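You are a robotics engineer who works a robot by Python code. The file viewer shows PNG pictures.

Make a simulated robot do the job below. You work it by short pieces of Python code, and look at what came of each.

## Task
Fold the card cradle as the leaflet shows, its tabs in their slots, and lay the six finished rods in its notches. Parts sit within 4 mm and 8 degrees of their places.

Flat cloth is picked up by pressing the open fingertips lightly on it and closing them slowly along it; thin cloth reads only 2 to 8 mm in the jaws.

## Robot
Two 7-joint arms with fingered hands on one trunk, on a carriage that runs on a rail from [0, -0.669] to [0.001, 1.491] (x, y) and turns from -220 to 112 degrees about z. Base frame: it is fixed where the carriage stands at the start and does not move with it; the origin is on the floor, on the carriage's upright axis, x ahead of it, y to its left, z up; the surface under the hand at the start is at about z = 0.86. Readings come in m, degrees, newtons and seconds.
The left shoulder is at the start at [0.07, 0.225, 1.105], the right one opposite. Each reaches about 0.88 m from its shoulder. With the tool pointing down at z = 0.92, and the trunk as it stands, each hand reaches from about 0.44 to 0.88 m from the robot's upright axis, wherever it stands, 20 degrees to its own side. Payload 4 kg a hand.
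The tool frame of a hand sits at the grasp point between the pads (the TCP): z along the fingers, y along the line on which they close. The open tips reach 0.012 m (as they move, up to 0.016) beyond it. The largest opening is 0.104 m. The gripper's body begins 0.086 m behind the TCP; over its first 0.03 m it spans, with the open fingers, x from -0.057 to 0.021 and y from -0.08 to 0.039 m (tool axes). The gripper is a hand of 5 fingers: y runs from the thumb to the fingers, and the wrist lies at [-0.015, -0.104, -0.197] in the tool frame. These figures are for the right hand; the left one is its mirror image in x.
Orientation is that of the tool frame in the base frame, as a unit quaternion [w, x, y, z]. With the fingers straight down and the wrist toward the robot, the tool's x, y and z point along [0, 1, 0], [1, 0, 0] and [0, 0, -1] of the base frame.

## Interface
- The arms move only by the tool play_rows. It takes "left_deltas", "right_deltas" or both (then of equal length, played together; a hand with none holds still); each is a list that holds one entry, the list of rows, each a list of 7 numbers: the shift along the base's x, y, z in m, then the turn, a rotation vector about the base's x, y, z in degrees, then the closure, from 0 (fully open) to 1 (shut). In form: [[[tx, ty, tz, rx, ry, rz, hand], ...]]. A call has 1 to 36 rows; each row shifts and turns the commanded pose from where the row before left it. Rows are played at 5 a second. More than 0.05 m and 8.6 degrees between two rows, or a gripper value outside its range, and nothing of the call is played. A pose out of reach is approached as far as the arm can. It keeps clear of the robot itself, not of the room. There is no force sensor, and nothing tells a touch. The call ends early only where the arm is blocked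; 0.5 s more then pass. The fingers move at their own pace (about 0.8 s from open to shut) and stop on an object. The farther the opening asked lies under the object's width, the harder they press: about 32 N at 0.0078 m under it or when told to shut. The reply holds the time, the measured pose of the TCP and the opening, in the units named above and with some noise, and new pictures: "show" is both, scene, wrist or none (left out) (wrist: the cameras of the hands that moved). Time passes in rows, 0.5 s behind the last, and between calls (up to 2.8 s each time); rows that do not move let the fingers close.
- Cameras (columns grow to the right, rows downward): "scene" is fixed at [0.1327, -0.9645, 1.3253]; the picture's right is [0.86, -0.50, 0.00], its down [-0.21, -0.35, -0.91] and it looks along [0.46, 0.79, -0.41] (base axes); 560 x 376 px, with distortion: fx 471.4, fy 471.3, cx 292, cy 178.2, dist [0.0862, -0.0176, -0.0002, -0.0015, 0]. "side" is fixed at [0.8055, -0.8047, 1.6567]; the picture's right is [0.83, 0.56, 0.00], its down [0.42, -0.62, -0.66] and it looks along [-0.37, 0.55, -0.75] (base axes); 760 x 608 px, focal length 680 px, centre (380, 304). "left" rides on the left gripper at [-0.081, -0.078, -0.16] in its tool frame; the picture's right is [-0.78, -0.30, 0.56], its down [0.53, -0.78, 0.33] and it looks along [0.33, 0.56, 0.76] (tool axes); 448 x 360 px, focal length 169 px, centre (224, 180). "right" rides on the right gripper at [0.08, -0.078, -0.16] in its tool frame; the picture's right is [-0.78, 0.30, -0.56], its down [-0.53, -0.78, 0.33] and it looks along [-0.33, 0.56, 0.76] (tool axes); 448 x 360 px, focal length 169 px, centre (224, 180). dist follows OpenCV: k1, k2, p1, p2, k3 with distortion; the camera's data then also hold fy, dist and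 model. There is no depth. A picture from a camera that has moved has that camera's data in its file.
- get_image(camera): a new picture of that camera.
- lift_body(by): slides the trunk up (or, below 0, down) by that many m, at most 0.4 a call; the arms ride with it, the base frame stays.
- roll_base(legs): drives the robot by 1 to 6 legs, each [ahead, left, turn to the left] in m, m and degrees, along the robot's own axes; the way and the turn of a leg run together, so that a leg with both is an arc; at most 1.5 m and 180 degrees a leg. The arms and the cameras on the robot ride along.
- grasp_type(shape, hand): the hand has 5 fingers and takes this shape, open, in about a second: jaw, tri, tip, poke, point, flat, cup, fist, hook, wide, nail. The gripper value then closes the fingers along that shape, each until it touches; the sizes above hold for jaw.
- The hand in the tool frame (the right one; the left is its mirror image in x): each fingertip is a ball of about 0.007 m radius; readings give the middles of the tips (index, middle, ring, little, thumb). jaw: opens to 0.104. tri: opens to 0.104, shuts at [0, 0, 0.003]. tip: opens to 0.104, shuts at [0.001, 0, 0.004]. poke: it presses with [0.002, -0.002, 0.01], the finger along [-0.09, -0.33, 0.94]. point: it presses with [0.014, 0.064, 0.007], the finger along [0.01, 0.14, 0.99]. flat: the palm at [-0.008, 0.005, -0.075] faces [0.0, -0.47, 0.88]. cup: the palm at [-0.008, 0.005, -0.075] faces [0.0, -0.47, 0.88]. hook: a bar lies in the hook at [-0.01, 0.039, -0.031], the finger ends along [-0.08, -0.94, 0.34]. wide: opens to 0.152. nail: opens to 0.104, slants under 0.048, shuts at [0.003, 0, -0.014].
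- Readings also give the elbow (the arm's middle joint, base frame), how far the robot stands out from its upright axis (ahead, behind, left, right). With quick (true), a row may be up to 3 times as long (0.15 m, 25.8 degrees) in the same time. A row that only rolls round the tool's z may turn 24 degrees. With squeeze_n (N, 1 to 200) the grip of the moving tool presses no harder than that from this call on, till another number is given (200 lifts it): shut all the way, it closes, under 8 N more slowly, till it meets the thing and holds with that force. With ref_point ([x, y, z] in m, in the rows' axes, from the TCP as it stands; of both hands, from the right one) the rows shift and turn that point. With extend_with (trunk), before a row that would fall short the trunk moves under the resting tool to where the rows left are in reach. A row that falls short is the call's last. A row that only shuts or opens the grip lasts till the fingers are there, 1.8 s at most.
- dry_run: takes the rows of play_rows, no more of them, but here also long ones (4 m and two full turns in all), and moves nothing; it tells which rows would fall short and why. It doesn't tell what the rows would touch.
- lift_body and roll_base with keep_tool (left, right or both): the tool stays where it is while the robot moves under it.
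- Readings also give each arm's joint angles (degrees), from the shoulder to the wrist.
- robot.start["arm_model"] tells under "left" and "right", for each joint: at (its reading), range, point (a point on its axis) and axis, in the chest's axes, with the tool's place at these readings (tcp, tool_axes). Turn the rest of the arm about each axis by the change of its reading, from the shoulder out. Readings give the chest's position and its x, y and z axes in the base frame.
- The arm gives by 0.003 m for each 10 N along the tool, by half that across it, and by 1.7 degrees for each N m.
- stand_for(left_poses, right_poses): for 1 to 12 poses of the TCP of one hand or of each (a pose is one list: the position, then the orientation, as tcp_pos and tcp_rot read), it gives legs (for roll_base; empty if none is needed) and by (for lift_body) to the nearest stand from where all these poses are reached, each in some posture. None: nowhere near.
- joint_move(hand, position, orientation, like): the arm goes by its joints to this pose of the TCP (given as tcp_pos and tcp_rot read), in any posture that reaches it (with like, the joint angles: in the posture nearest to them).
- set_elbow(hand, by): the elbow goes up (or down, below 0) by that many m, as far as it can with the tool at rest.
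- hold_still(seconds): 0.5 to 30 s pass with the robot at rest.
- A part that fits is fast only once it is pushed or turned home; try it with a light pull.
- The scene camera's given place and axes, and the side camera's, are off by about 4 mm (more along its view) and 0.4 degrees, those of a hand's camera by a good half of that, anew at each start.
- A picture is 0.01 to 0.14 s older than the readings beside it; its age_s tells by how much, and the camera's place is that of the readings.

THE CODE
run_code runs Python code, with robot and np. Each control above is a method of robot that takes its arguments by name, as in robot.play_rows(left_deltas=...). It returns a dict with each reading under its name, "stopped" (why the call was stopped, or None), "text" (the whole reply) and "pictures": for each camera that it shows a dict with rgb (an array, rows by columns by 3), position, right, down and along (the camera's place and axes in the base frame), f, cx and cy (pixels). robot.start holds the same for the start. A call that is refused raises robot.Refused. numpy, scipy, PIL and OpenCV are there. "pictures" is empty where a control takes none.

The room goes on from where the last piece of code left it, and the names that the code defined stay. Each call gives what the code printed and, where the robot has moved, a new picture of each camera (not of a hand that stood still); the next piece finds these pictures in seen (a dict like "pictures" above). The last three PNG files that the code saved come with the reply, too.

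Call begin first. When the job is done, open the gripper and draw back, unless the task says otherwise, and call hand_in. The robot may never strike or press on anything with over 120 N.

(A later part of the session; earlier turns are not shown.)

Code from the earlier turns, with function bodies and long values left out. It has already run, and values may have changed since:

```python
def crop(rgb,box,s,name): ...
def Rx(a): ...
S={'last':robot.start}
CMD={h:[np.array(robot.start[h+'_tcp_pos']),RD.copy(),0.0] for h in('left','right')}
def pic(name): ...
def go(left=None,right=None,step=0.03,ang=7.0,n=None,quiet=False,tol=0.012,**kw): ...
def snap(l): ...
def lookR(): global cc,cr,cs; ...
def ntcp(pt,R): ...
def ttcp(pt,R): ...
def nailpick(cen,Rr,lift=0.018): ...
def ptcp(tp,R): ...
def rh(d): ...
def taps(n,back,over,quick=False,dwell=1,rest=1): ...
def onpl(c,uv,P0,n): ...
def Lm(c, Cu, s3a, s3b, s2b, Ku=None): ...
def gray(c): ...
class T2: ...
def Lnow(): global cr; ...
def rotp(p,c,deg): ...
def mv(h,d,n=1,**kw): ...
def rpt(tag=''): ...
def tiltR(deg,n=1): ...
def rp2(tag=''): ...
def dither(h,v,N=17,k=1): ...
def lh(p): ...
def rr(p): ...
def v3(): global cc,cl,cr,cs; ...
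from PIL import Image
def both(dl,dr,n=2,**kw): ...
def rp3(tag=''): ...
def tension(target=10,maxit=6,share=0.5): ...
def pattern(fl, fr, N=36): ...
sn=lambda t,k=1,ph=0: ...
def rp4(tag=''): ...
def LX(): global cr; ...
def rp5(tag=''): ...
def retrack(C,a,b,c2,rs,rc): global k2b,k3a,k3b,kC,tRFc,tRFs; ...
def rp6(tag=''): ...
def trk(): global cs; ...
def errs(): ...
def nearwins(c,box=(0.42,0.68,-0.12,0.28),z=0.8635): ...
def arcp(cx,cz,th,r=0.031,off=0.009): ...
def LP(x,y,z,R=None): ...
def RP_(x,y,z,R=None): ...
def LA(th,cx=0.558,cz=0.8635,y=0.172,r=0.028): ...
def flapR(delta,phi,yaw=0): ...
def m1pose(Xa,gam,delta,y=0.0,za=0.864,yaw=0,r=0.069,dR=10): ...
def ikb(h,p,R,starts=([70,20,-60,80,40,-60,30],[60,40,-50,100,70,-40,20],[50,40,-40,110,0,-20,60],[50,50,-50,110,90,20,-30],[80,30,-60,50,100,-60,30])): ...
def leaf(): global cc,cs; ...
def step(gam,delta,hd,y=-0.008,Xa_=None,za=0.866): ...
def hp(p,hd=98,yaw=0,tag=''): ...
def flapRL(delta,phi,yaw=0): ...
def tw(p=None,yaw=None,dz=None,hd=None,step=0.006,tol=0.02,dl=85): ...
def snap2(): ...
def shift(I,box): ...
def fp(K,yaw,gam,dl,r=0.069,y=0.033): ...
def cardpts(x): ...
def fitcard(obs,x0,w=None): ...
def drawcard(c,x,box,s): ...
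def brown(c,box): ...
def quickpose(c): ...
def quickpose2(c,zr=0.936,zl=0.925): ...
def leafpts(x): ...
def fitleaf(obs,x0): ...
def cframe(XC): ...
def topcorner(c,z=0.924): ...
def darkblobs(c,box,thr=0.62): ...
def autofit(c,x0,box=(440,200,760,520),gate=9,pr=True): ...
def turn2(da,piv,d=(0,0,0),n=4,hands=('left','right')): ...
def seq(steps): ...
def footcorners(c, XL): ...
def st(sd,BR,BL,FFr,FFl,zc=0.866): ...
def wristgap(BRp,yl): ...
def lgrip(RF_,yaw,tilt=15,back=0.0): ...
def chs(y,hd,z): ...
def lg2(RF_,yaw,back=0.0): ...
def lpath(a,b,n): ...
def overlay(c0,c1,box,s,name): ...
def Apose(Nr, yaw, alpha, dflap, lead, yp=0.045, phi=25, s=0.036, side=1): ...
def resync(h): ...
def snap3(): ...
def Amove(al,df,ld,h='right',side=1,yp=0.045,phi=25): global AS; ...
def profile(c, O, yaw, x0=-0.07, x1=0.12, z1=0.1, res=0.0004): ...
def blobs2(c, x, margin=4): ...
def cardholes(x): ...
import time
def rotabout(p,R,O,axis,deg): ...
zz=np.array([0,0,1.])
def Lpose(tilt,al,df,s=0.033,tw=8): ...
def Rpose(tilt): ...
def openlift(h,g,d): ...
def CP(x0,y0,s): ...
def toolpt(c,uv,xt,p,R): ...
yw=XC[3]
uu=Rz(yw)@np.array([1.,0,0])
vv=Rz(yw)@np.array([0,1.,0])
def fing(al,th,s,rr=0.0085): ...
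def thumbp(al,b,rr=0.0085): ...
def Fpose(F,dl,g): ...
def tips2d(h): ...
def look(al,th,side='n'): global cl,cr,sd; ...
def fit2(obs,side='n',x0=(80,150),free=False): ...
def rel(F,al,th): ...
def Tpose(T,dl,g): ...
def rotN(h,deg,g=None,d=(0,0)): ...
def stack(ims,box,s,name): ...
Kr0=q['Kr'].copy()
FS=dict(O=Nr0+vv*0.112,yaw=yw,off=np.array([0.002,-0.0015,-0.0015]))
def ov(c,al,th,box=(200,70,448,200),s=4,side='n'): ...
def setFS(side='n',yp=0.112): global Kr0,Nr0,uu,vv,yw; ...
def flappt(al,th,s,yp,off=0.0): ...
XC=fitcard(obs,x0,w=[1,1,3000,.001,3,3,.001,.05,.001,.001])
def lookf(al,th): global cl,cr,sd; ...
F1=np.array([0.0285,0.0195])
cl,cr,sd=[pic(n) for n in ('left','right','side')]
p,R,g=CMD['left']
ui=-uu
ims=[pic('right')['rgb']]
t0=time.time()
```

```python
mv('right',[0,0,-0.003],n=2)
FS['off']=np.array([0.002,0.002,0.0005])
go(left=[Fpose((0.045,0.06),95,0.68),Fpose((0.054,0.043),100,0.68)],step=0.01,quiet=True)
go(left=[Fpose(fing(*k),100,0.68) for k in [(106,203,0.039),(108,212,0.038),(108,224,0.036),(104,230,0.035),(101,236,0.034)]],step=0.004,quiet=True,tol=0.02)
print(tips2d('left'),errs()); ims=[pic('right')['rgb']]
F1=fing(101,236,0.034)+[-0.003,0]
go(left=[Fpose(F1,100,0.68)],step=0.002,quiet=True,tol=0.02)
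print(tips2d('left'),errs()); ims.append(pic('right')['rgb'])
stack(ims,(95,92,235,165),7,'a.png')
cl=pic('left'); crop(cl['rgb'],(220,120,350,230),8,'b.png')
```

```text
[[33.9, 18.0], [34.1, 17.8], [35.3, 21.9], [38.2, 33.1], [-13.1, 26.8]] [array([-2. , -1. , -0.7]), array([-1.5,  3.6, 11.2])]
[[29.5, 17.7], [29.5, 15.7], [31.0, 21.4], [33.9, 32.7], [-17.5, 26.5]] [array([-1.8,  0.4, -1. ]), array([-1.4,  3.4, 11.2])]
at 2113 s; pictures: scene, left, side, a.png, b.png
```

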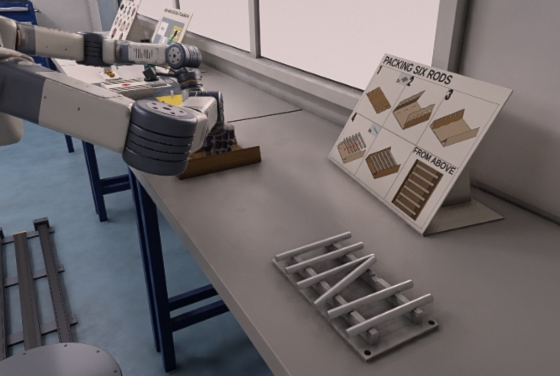

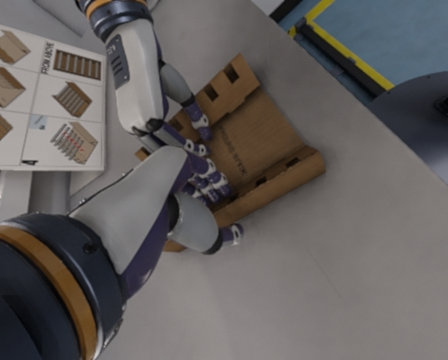

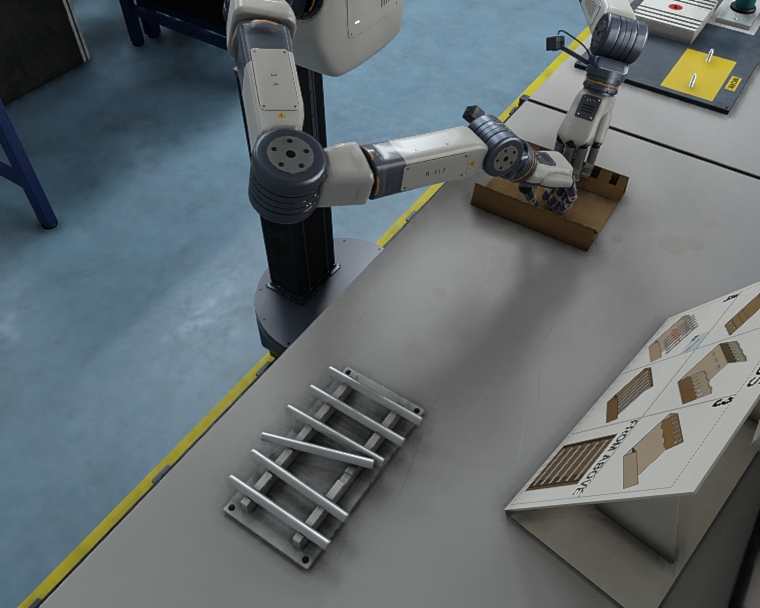

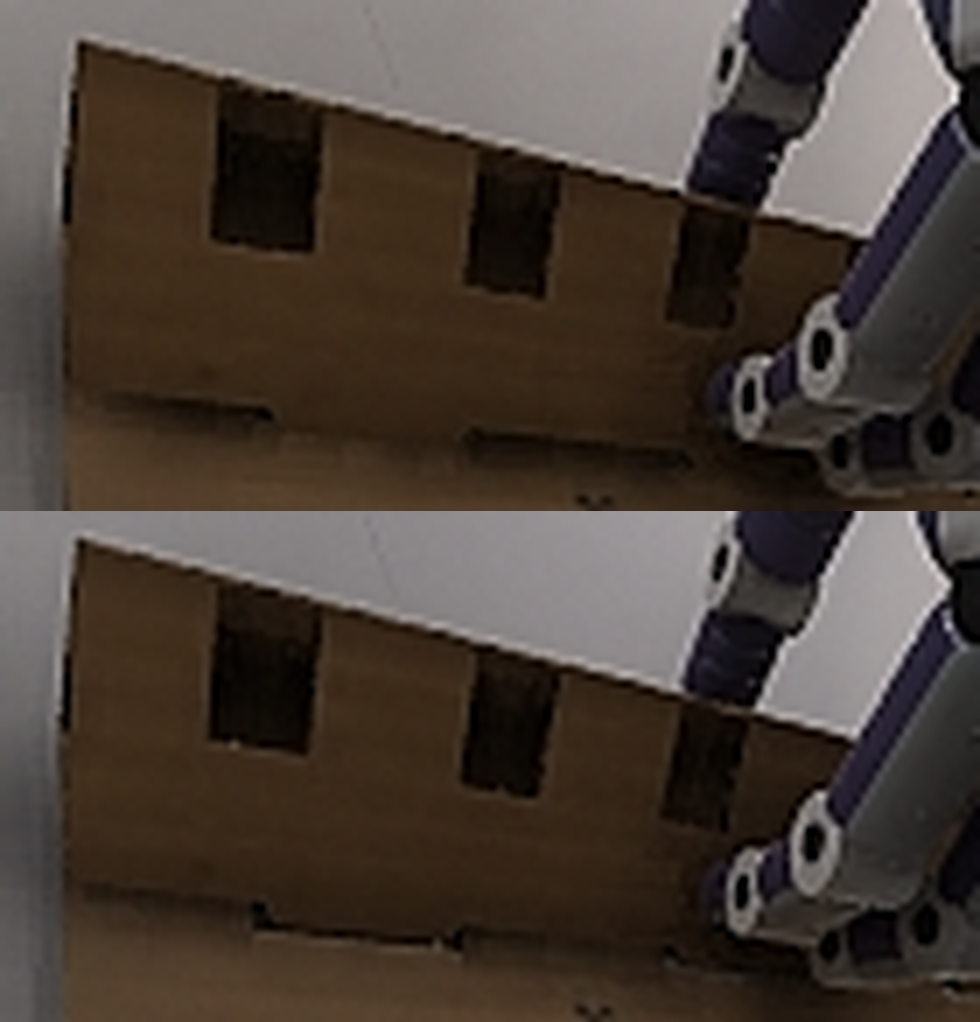

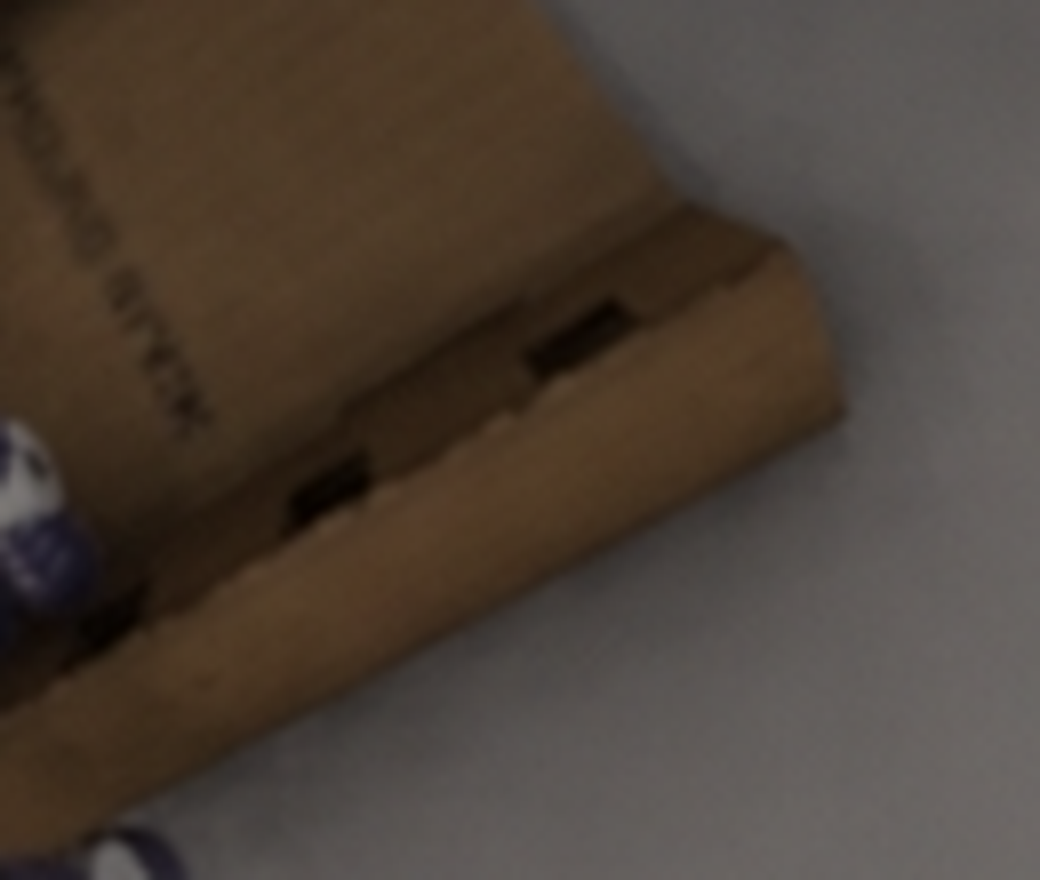

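```python
imsR=[pic('right')['rgb']]; imsL=[cl['rgb']]
for i in range(4):
    rotN('left',0,d=(-0.0022,-0.0016))
    imsR.append(pic('right')['rgb']); imsL.append(pic('left')['rgb'])
stack(imsR,(95,92,215,162),5,'a.png'); stack(imsL,(240,135,340,205),5,'b.png')
```

```text
[[29.6, 18.0], [29.7, 18.5], [31.1, 21.8], [34.1, 33.0], [-17.4, 26.8]] [array([-1.9, -1.9,  0.9]), array([-1.5,  3.4, 11.2])] 0.0335
[[28.7, 18.8], [28.5, 18.2], [30.3, 22.7], [33.2, 34.0], [-18.3, 27.4]] [array([-2.4, -3.2,  3.2]), array([-1.3,  3.8, 11.7])] 0.0334
[[26.8, 16.4], [28.0, 17.7], [29.2, 22.0], [32.2, 33.4], [-19.5, 26.5]] [array([-1.4, -4.2,  4. ]), array([-1.5,  3.9, 11.7])] 0.0318
[[26.9, 17.7], [27.7, 17.7], [28.8, 22.0], [31.6, 33.4], [-19.9, 26.1]] [array([-1.1, -6. ,  5.4]), array([-1.5,  3.7, 11.5])] 0.0331
at 2116 s; pictures: scene, left, side, a.png, b.png
```

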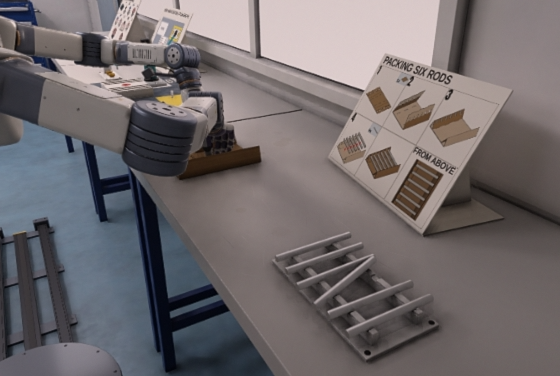

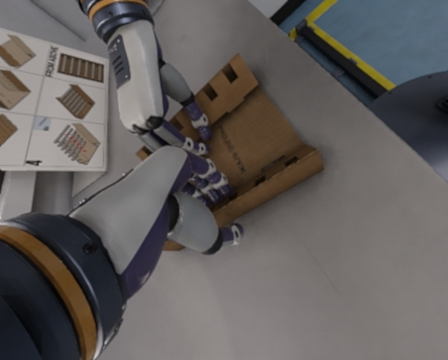

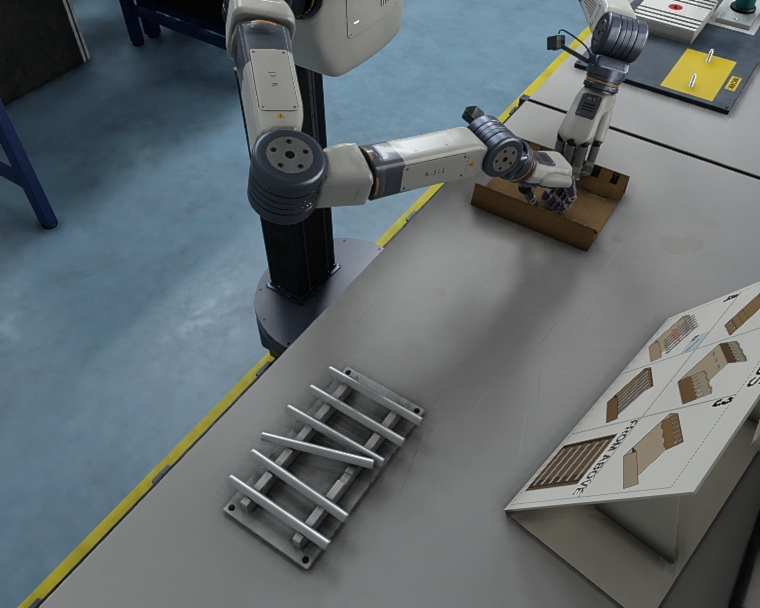

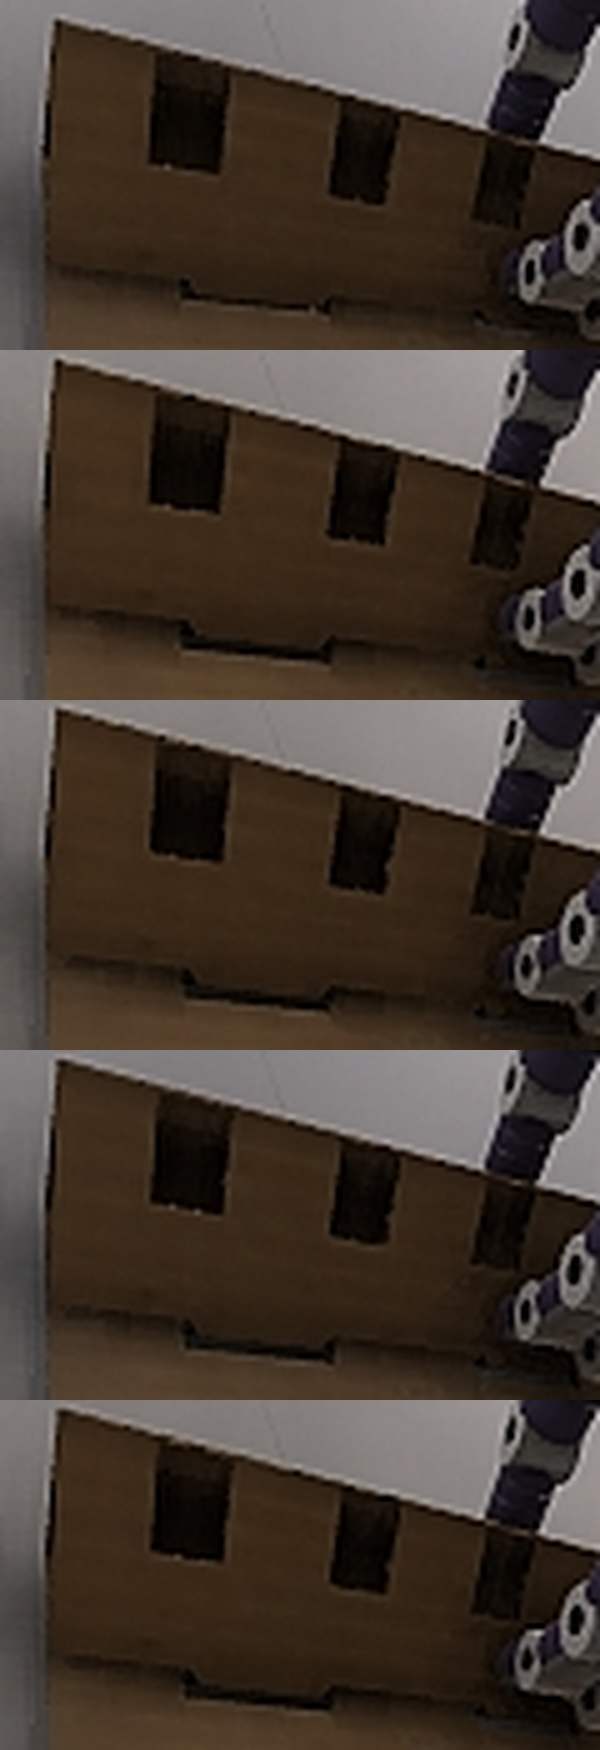

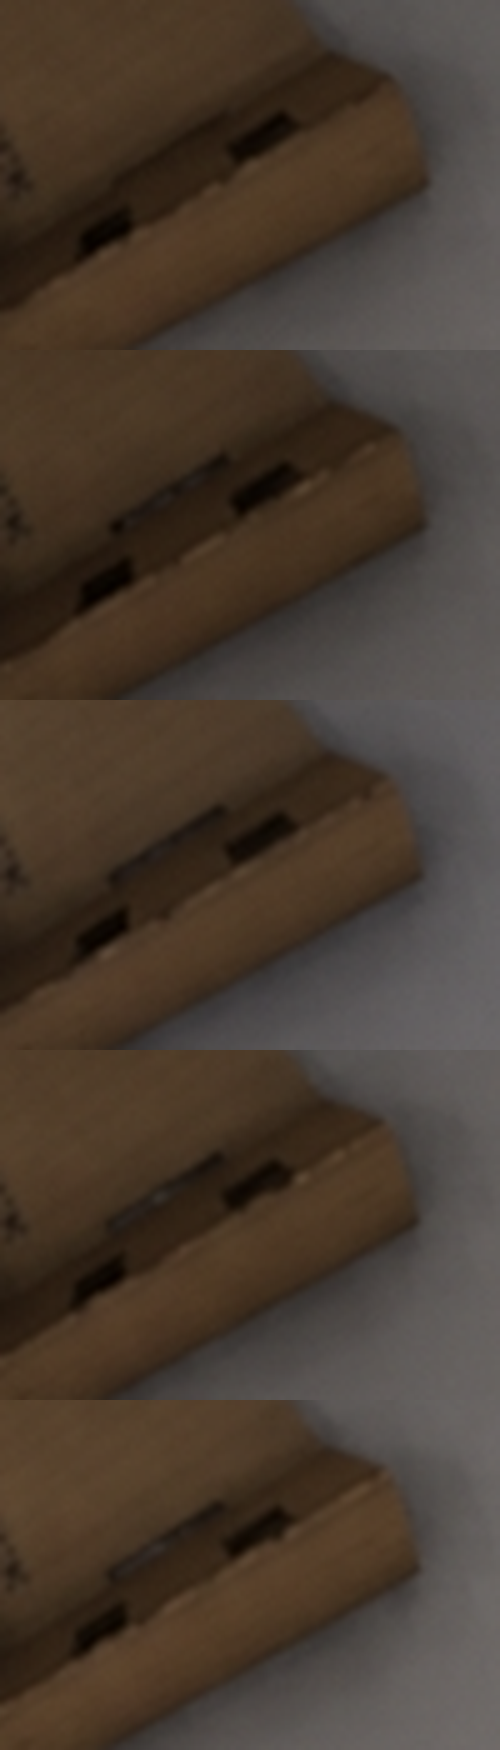

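```python
F1=np.array([0.0265,0.0185])
go(left=[Fpose(F1,100,0.68)],step=0.003,quiet=True,tol=0.02); print(tips2d('left'),errs())
imsR=[pic('right')['rgb']]; imsL=[pic('left')['rgb']]
go(left=[Fpose(F1,104,0.73),Fpose(F1,108,0.78),Fpose(F1,112,0.82),Fpose(F1,112,0.82)],step=0.05,quiet=True,tol=0.02); print(tips2d('left'),errs(),S['last']['left_gripper_width'])
imsR.append(pic('right')['rgb']); imsL.append(pic('left')['rgb'])
for i in range(3):
    rotN('left',0,d=(0.003,-0.0015))
    imsR.append(pic('right')['rgb']); imsL.append(pic('left')['rgb'])
stack(imsR,(95,92,215,162),5,'a.png'); stack(imsL,(240,135,340,205),5,'b.png')
```

```text
[[23.2, 19.4], [21.4, 20.6], [26.2, 23.6], [29.2, 34.9], [-22.3, 28.6]] [array([-1.8,  0.6,  0.4]), array([-1.3,  4.6, 11.7])]
[[26.8, 18.1], [28.2, 17.7], [26.5, 22.0], [33.2, 32.0], [-6.7, 33.8]] [array([-1.5,  0.7, -0.3]), array([-1.2,  5. , 12.1])] 0.0295
[[29.3, 18.5], [28.6, 17.2], [27.8, 22.2], [33.7, 32.6], [-5.0, 32.4]] [array([-2.3,  0.9,  0.7]), array([-0.3,  5.7, 11.5])] 0.0254
[[27.7, 22.6], [30.0, 21.8], [28.7, 25.7], [33.6, 35.7], [-0.9, 33.5]] [array([0.7, 0.9, 4.2]), array([-1.3,  5. , 13.1])] 0.0212
[[29.6, 19.9], [31.2, 18.8], [29.1, 24.4], [35.2, 33.1], [-1.1, 31.4]] [array([-1.3,  2.2,  3.1]), array([-1.2,  4.9, 13.1])] 0.0201
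at 2121 s; pictures: scene, left, side, a.png, b.png
```

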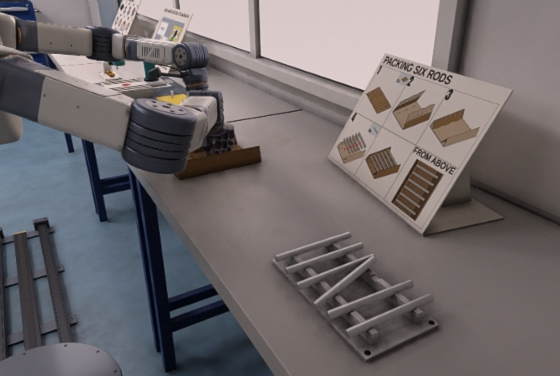

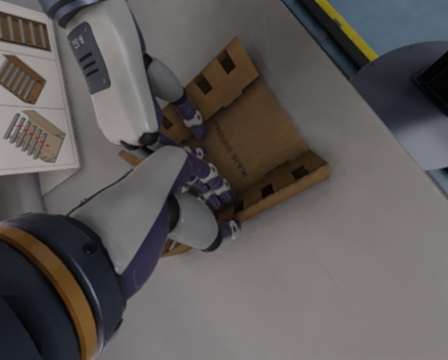

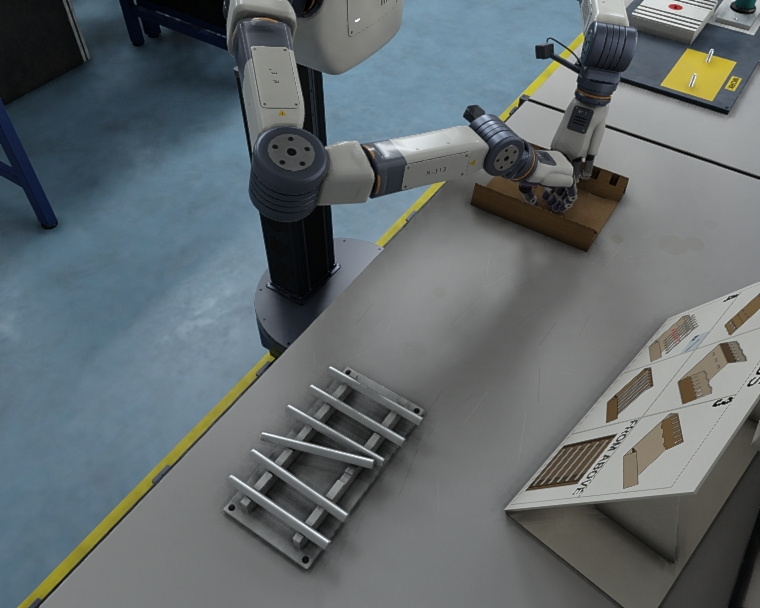

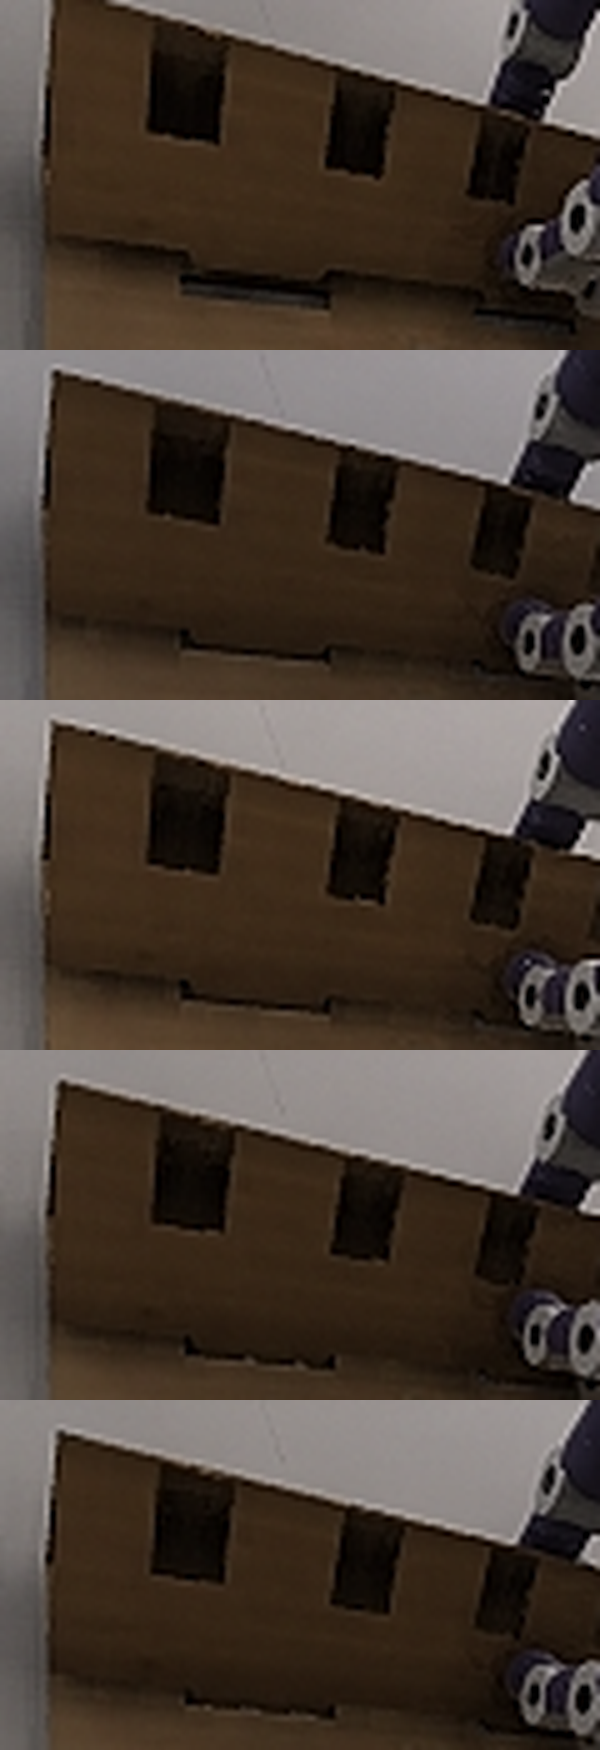

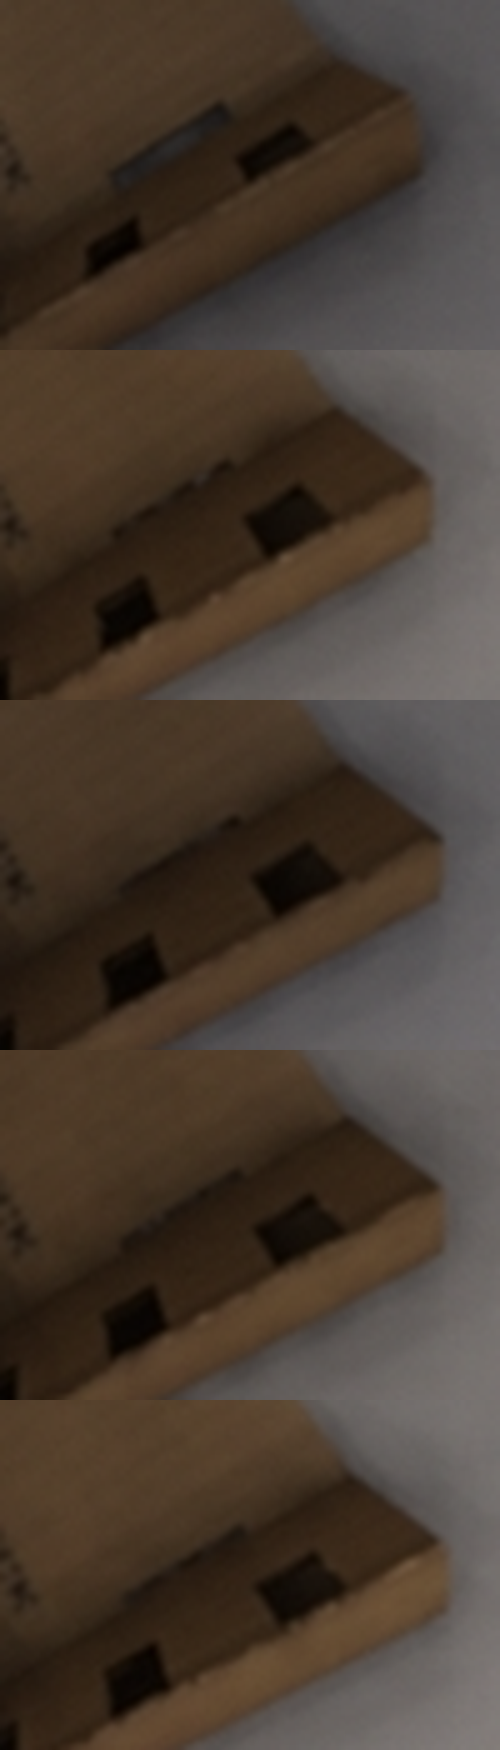

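```python
rotN('left',0,d=(0.0015,-0.002)); ims=[pic('right')['rgb']]
robot.hold_still(seconds=2)
rotN('left',0,d=(-0.002,0.004))
p,R,g=CMD['left']; ui=-uu
go(left=[(p,R,0.66),(p,R,0.66),(p+ui*0.001+zz*0.008,R,0.66),(p+zz*0.02,flapR(105,0,yw+180)[0],0.62),(p-ui*0.01+zz*0.045,flapR(95,0,yw+180)[0],0.62),(p-ui*0.03+zz*0.06,flapR(85,0,yw+180)[0],0.62)],quiet=True,tol=0.02)
ims.append(pic('right')['rgb'])
for t in (2,4):
    for k in range(t): robot.hold_still(seconds=30)
    ims.append(pic('right')['rgb'])
stack(ims,(95,92,265,170),5.5,'a.png')
```

```text
[[29.2, 19.2], [31.8, 17.3], [29.8, 22.8], [36.1, 31.5], [-0.6, 30.1]] [array([-0.4,  3.2,  3.7]), array([-0.7,  3.5, 10.9])] 0.0207
[[30.3, 19.4], [33.0, 17.6], [30.1, 24.1], [36.3, 32.8], [1.0, 30.8]] [array([-1.6,  0.8,  0.9]), array([-0.4,  3.1, 11.1])] 0.0206
at 2308 s; pictures: scene, left, side, a.png
```

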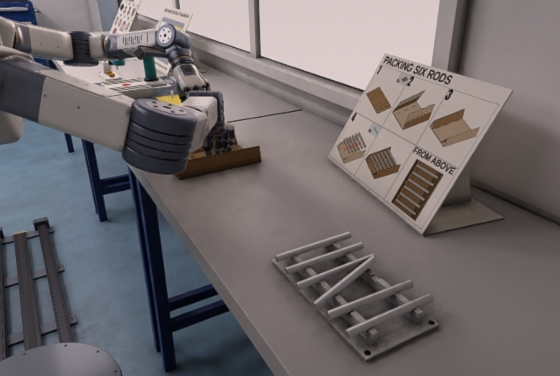

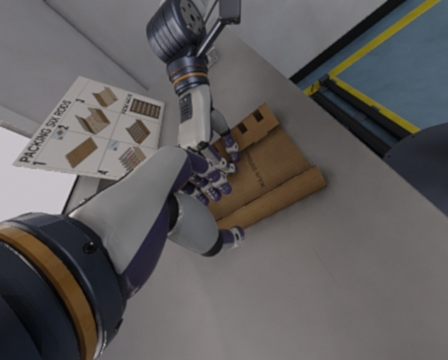

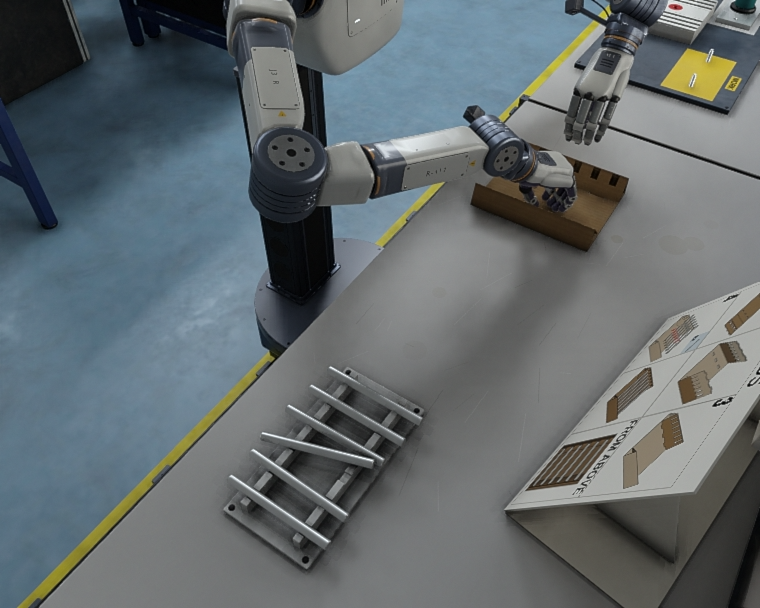

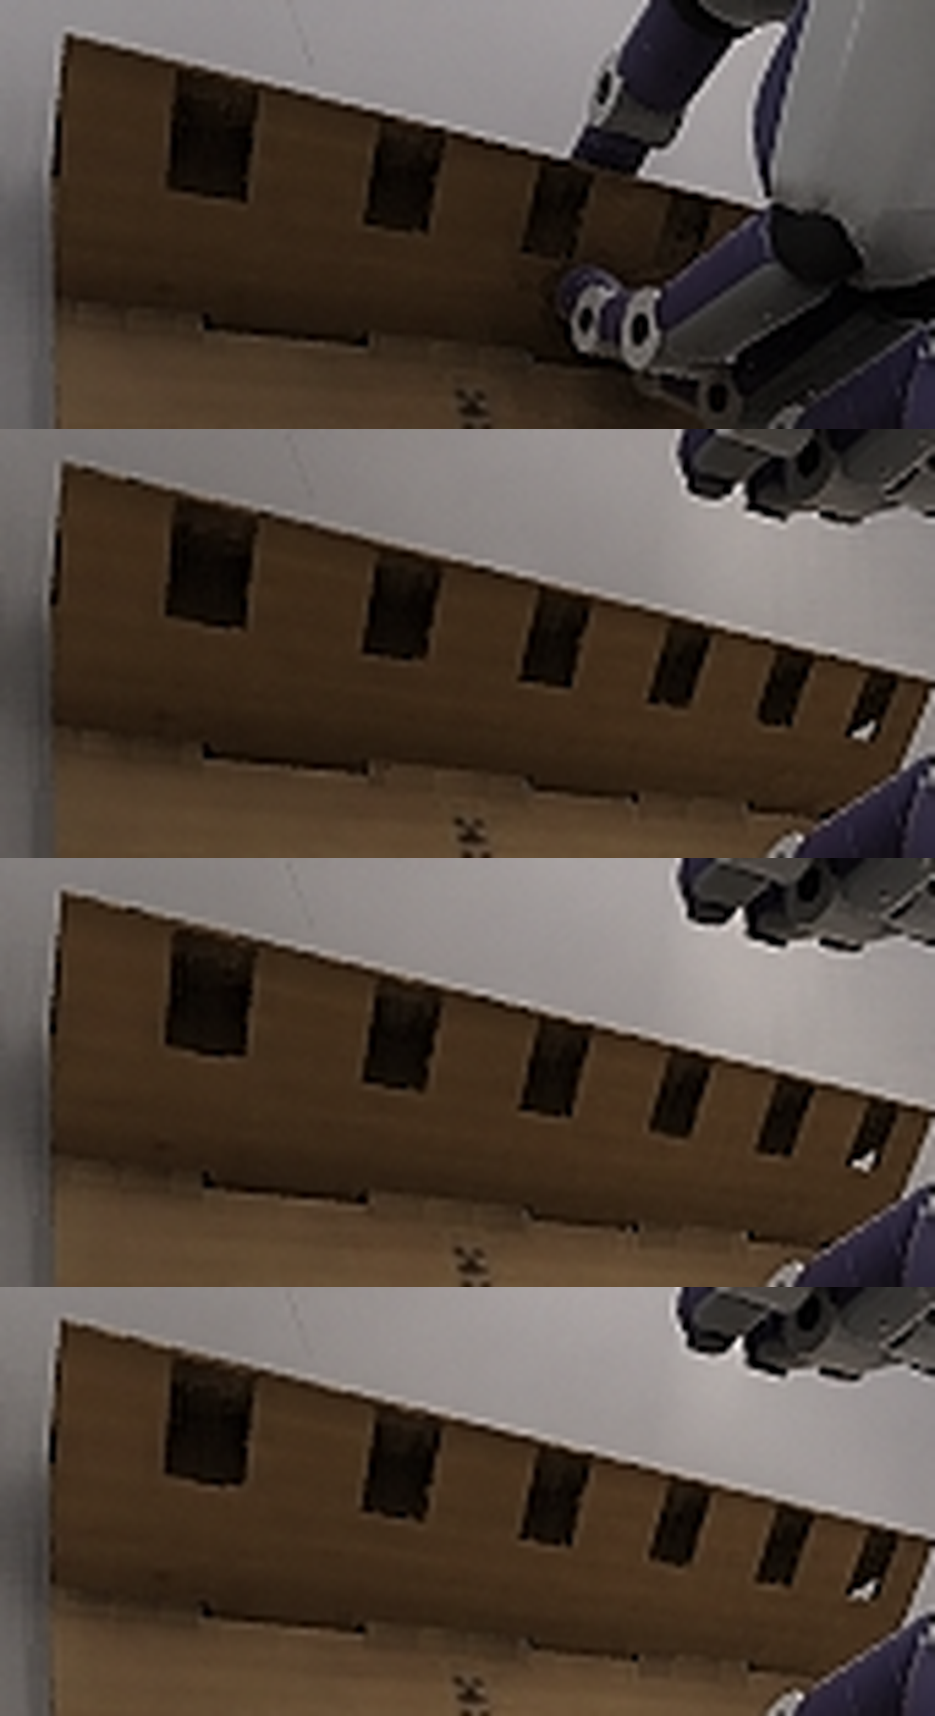

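```python
farref=[(S['last']['time_s'] if 'time_s' in S['last'] else 0,ims[1]),(2308,ims[-1])]
mv('right',[0,0.001,0.011],n=4)
go(right=[(CMD['right'][0]+[0,0.008,0.02],CMD['right'][1],0.9),(CMD['right'][0]+[0,0.008,0.07],CMD['right'][1],0.9),(np.array([0.523,0.05,0.96]),flapR(90,0,yw)[0],0.68)],step=0.015)
pa3=Kr0-uu*0.064+vv*0.114+zz*0.0115+np.array([0.002,0,0.001]); Ra3=Rx(-10)@flapR(90,0,-55+yw-90)[0]
go(left=[(pa3+[0,0.02,0.085],Ra3,0.9),(pa3+[0,-0.003,0.07],Ra3,0.9),(pa3+[0,-0.003,0.02],Ra3,0.9)])
cl,cr,sd=[pic(n) for n in ('left','right','side')]
x=np.array(XC); x[6]=104;x[7]=100;x[8]=106;x[9]=135; XC=x
Image.fromarray(drawcard(sd,XC,(450,110,660,270),5)).save('b.png')
Image.fromarray(drawcard(cl,XC,(130,30,400,360),3.3)).save('c.png')
Image.fromarray(drawcard(cr,XC,(100,60,300,260),4.5)).save('a.png')
```

```text
right p [0.5226 0.0514 0.9638] err mm [-0.4  1.4  3.8] rot err [ 0.1 -0.1 -0. ] w 0.0328 q [78.2, 47.4, -77.3, 96.4, 108.9, -68.1, -47.4] elb [0.3113, -0.2769, 1.1364]
t 2312.5 stopped None chest [0.0003, 0.1851, 1.1821]
left p [0.5211 0.1768 0.8949] err mm [-1.7 -2.  -0.4] rot err [0.1 0.1 0.1] w 0.0084 q [64.7, 35.3, -77.4, 105.7, 62.3, -48.2, 18.6] elb [0.3343, 0.5929, 1.0631]
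t 2314.7 stopped None chest [0.0003, 0.1848, 1.1824]
at 2315 s; pictures: scene, right, left, side, b.png, c.png, a.png
```

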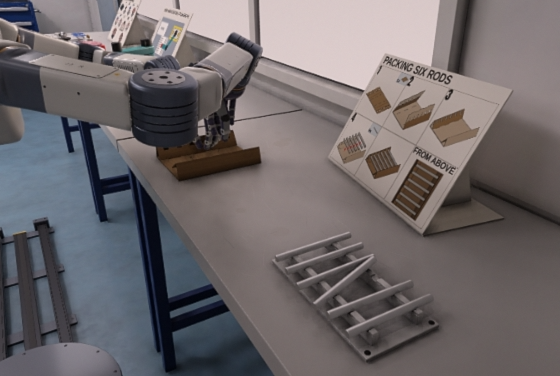

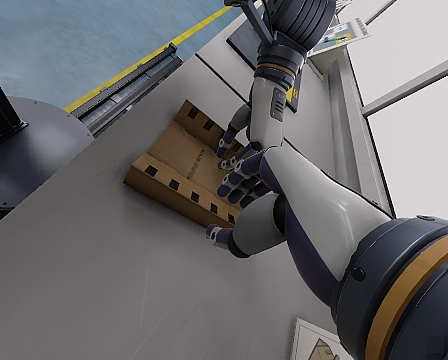

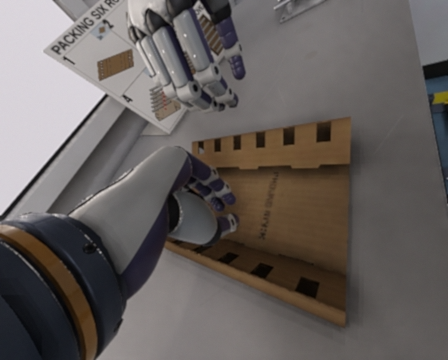

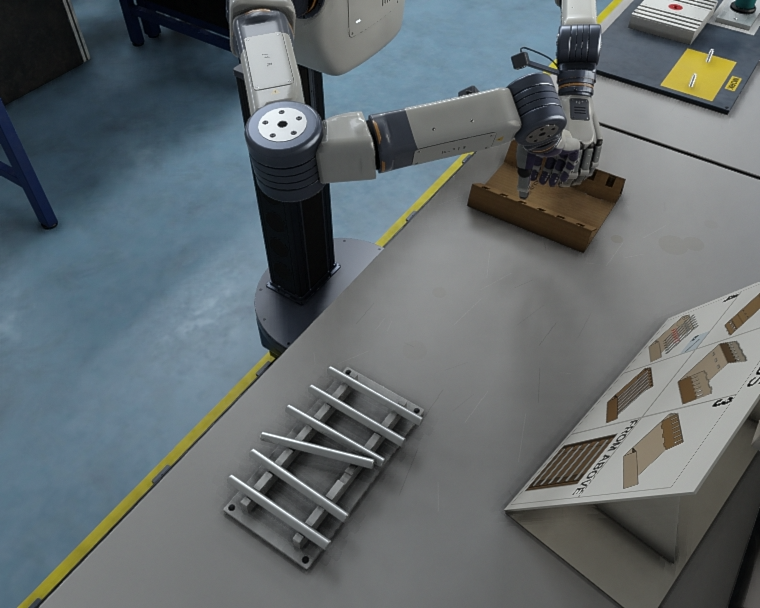

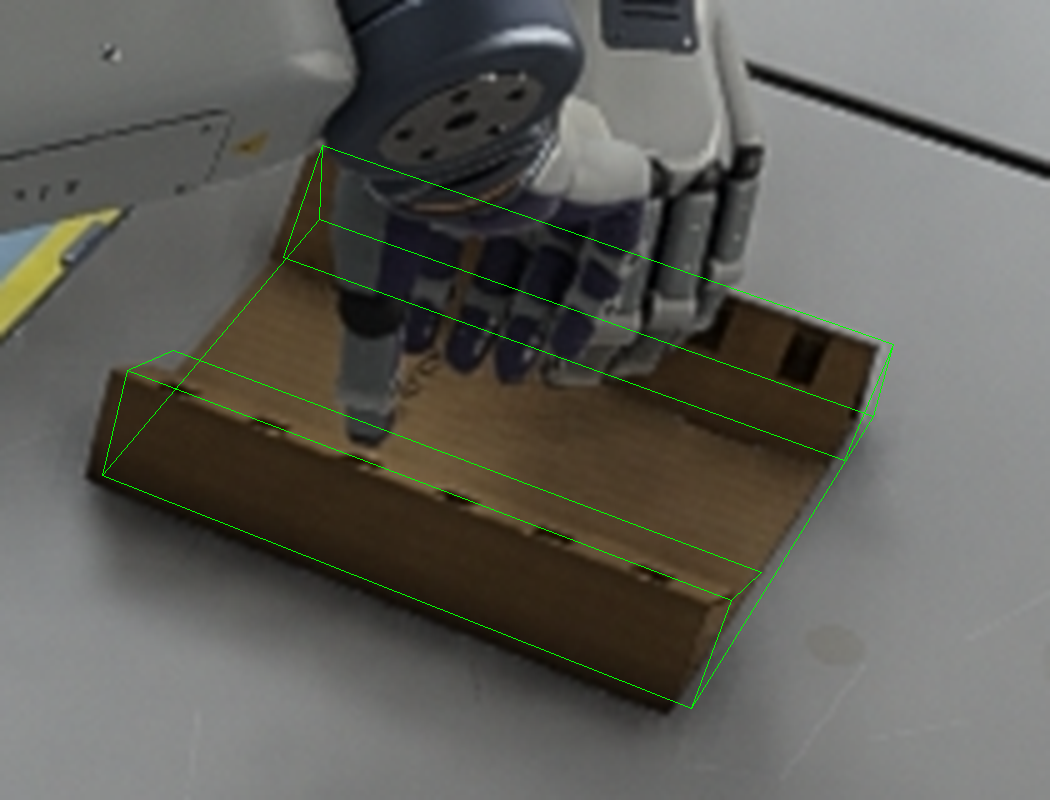

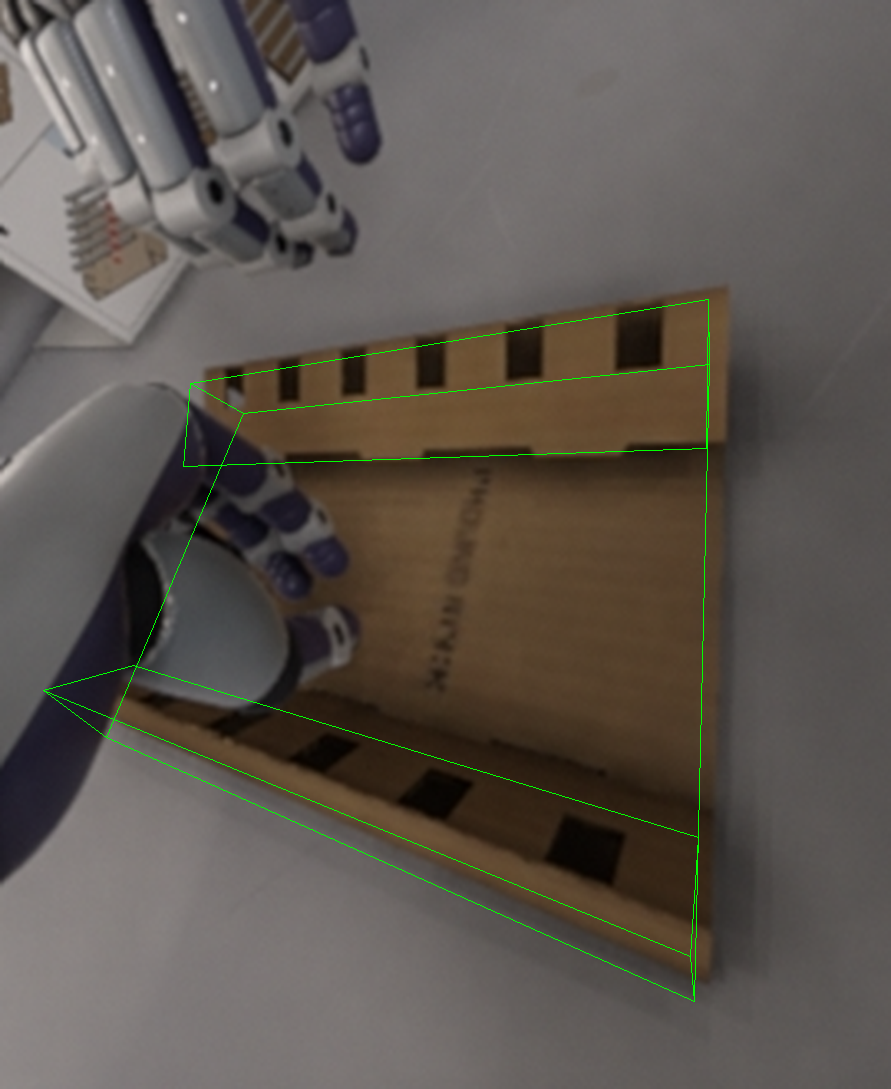

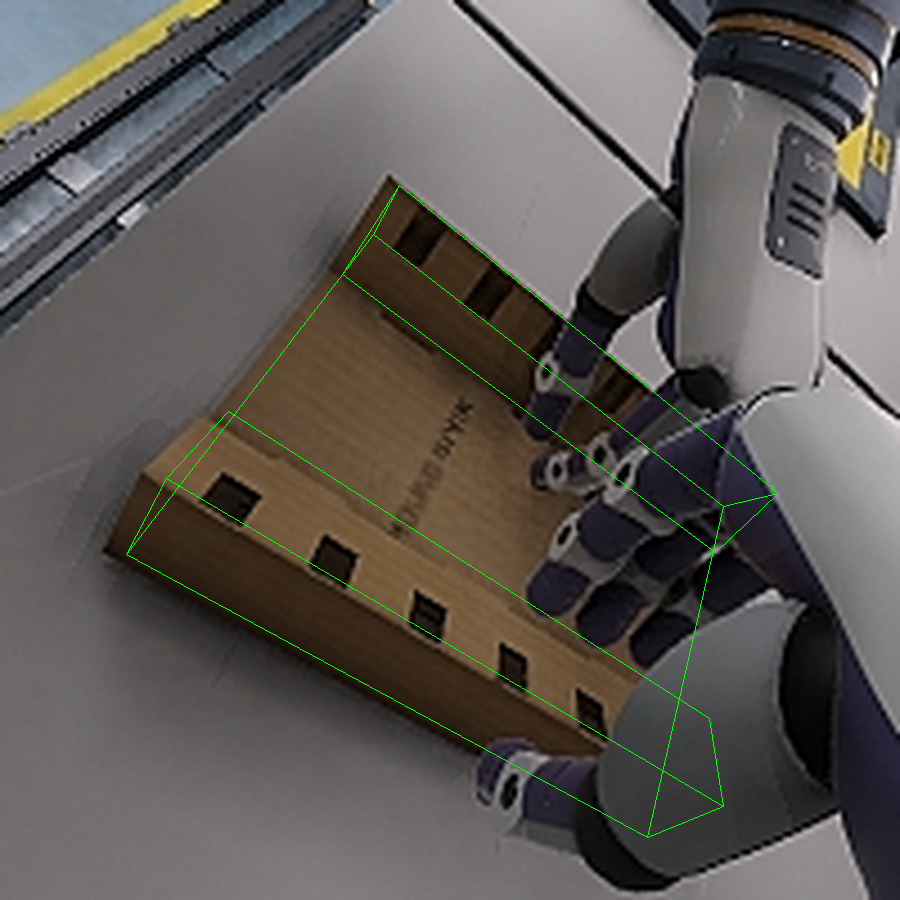

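```python
import time, inspect
CS=CP(450,110,5); CLm=CP(130,30,3.3); CRm=CP(100,60,4.5)
obs=[(sd,'Nl',CS(87,478)),(sd,'NWl',CS(112,368)),(sd,'Nr',CS(670,715)),(sd,'NWr',CS(708,607)),(sd,'FWr',CS(877,347)),(sd,'FWl',CS(310,150)),(sd,'FFl',CS(272,260)),
(cl,'NWl',CLm(728,288)),(cl,'NFl',CLm(727,443)),(cl,'NWr',CLm(206,369)),(cl,'Kl',CLm(711,981)),(cl,'FWl',CLm(712,933)),
(cr,'Nl',CRm(107,551)),(cr,'NWl',CRm(143,475)),(cr,'FWl',CRm(390,177)),(cr,'FFl',CRm(332,268))]
print(XC)
XC=fitcard(obs,XC,w=[1,1,3000,.001,3,3,.001,.001,.001,.001])
cl,cr,sd=[pic(n) for n in ('left','right','side')]
Image.fromarray(drawcard(sd,XC,(450,110,660,270),5)).save('b.png')
Image.fromarray(drawcard(cr,XC,(100,60,300,260),4.5)).save('a.png')
Image.fromarray(drawcard(cl,XC,(130,30,448,348),3.3)).save('c.png')
print(CMD)
```

```text
[  0.63325296   0.24852765   0.8629709   91.38830985   0.05567576
   0.12989321 104.         100.         106.         135.        ]
x [0.6305 0.2411 0.863 ] [ 90.6   0.2   0.1 106.3 107.7 105.8 140.5] res [-0.9 -0.3 -0.4  0.2 -0.6 -0.   0.2 -0.4  0.   0.9 -0.2 -0.5  0.3 -0.4
  0.4 -0.  -0.5 -0.7 -1.6  1.3 -0.2  0.7 -0.3  0.5 -1.5  1.  -0.2  0.2
 -0.6  1.6  0.1  0.7]
{'left': [array([0.52283703, 0.17878442, 0.8953    ]), array([[ 0.80501486,  0.59325465,  0.        ],
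       [ 0.58424178, -0.79278487, -0.17364818],
       [-0.10301759,  0.13978936, -0.98480775]]), 0.9], 'right': [array([0.523, 0.05 , 0.96 ]), array([[-0.99970645, -0.02422821, -0.        ],
       [-0.02422821,  0.99970645,  0.        ],
       [ 0.        ,  0.        , -1.        ]]), 0.68]}
at 2315 s; pictures: b.png, a.png, c.png
```

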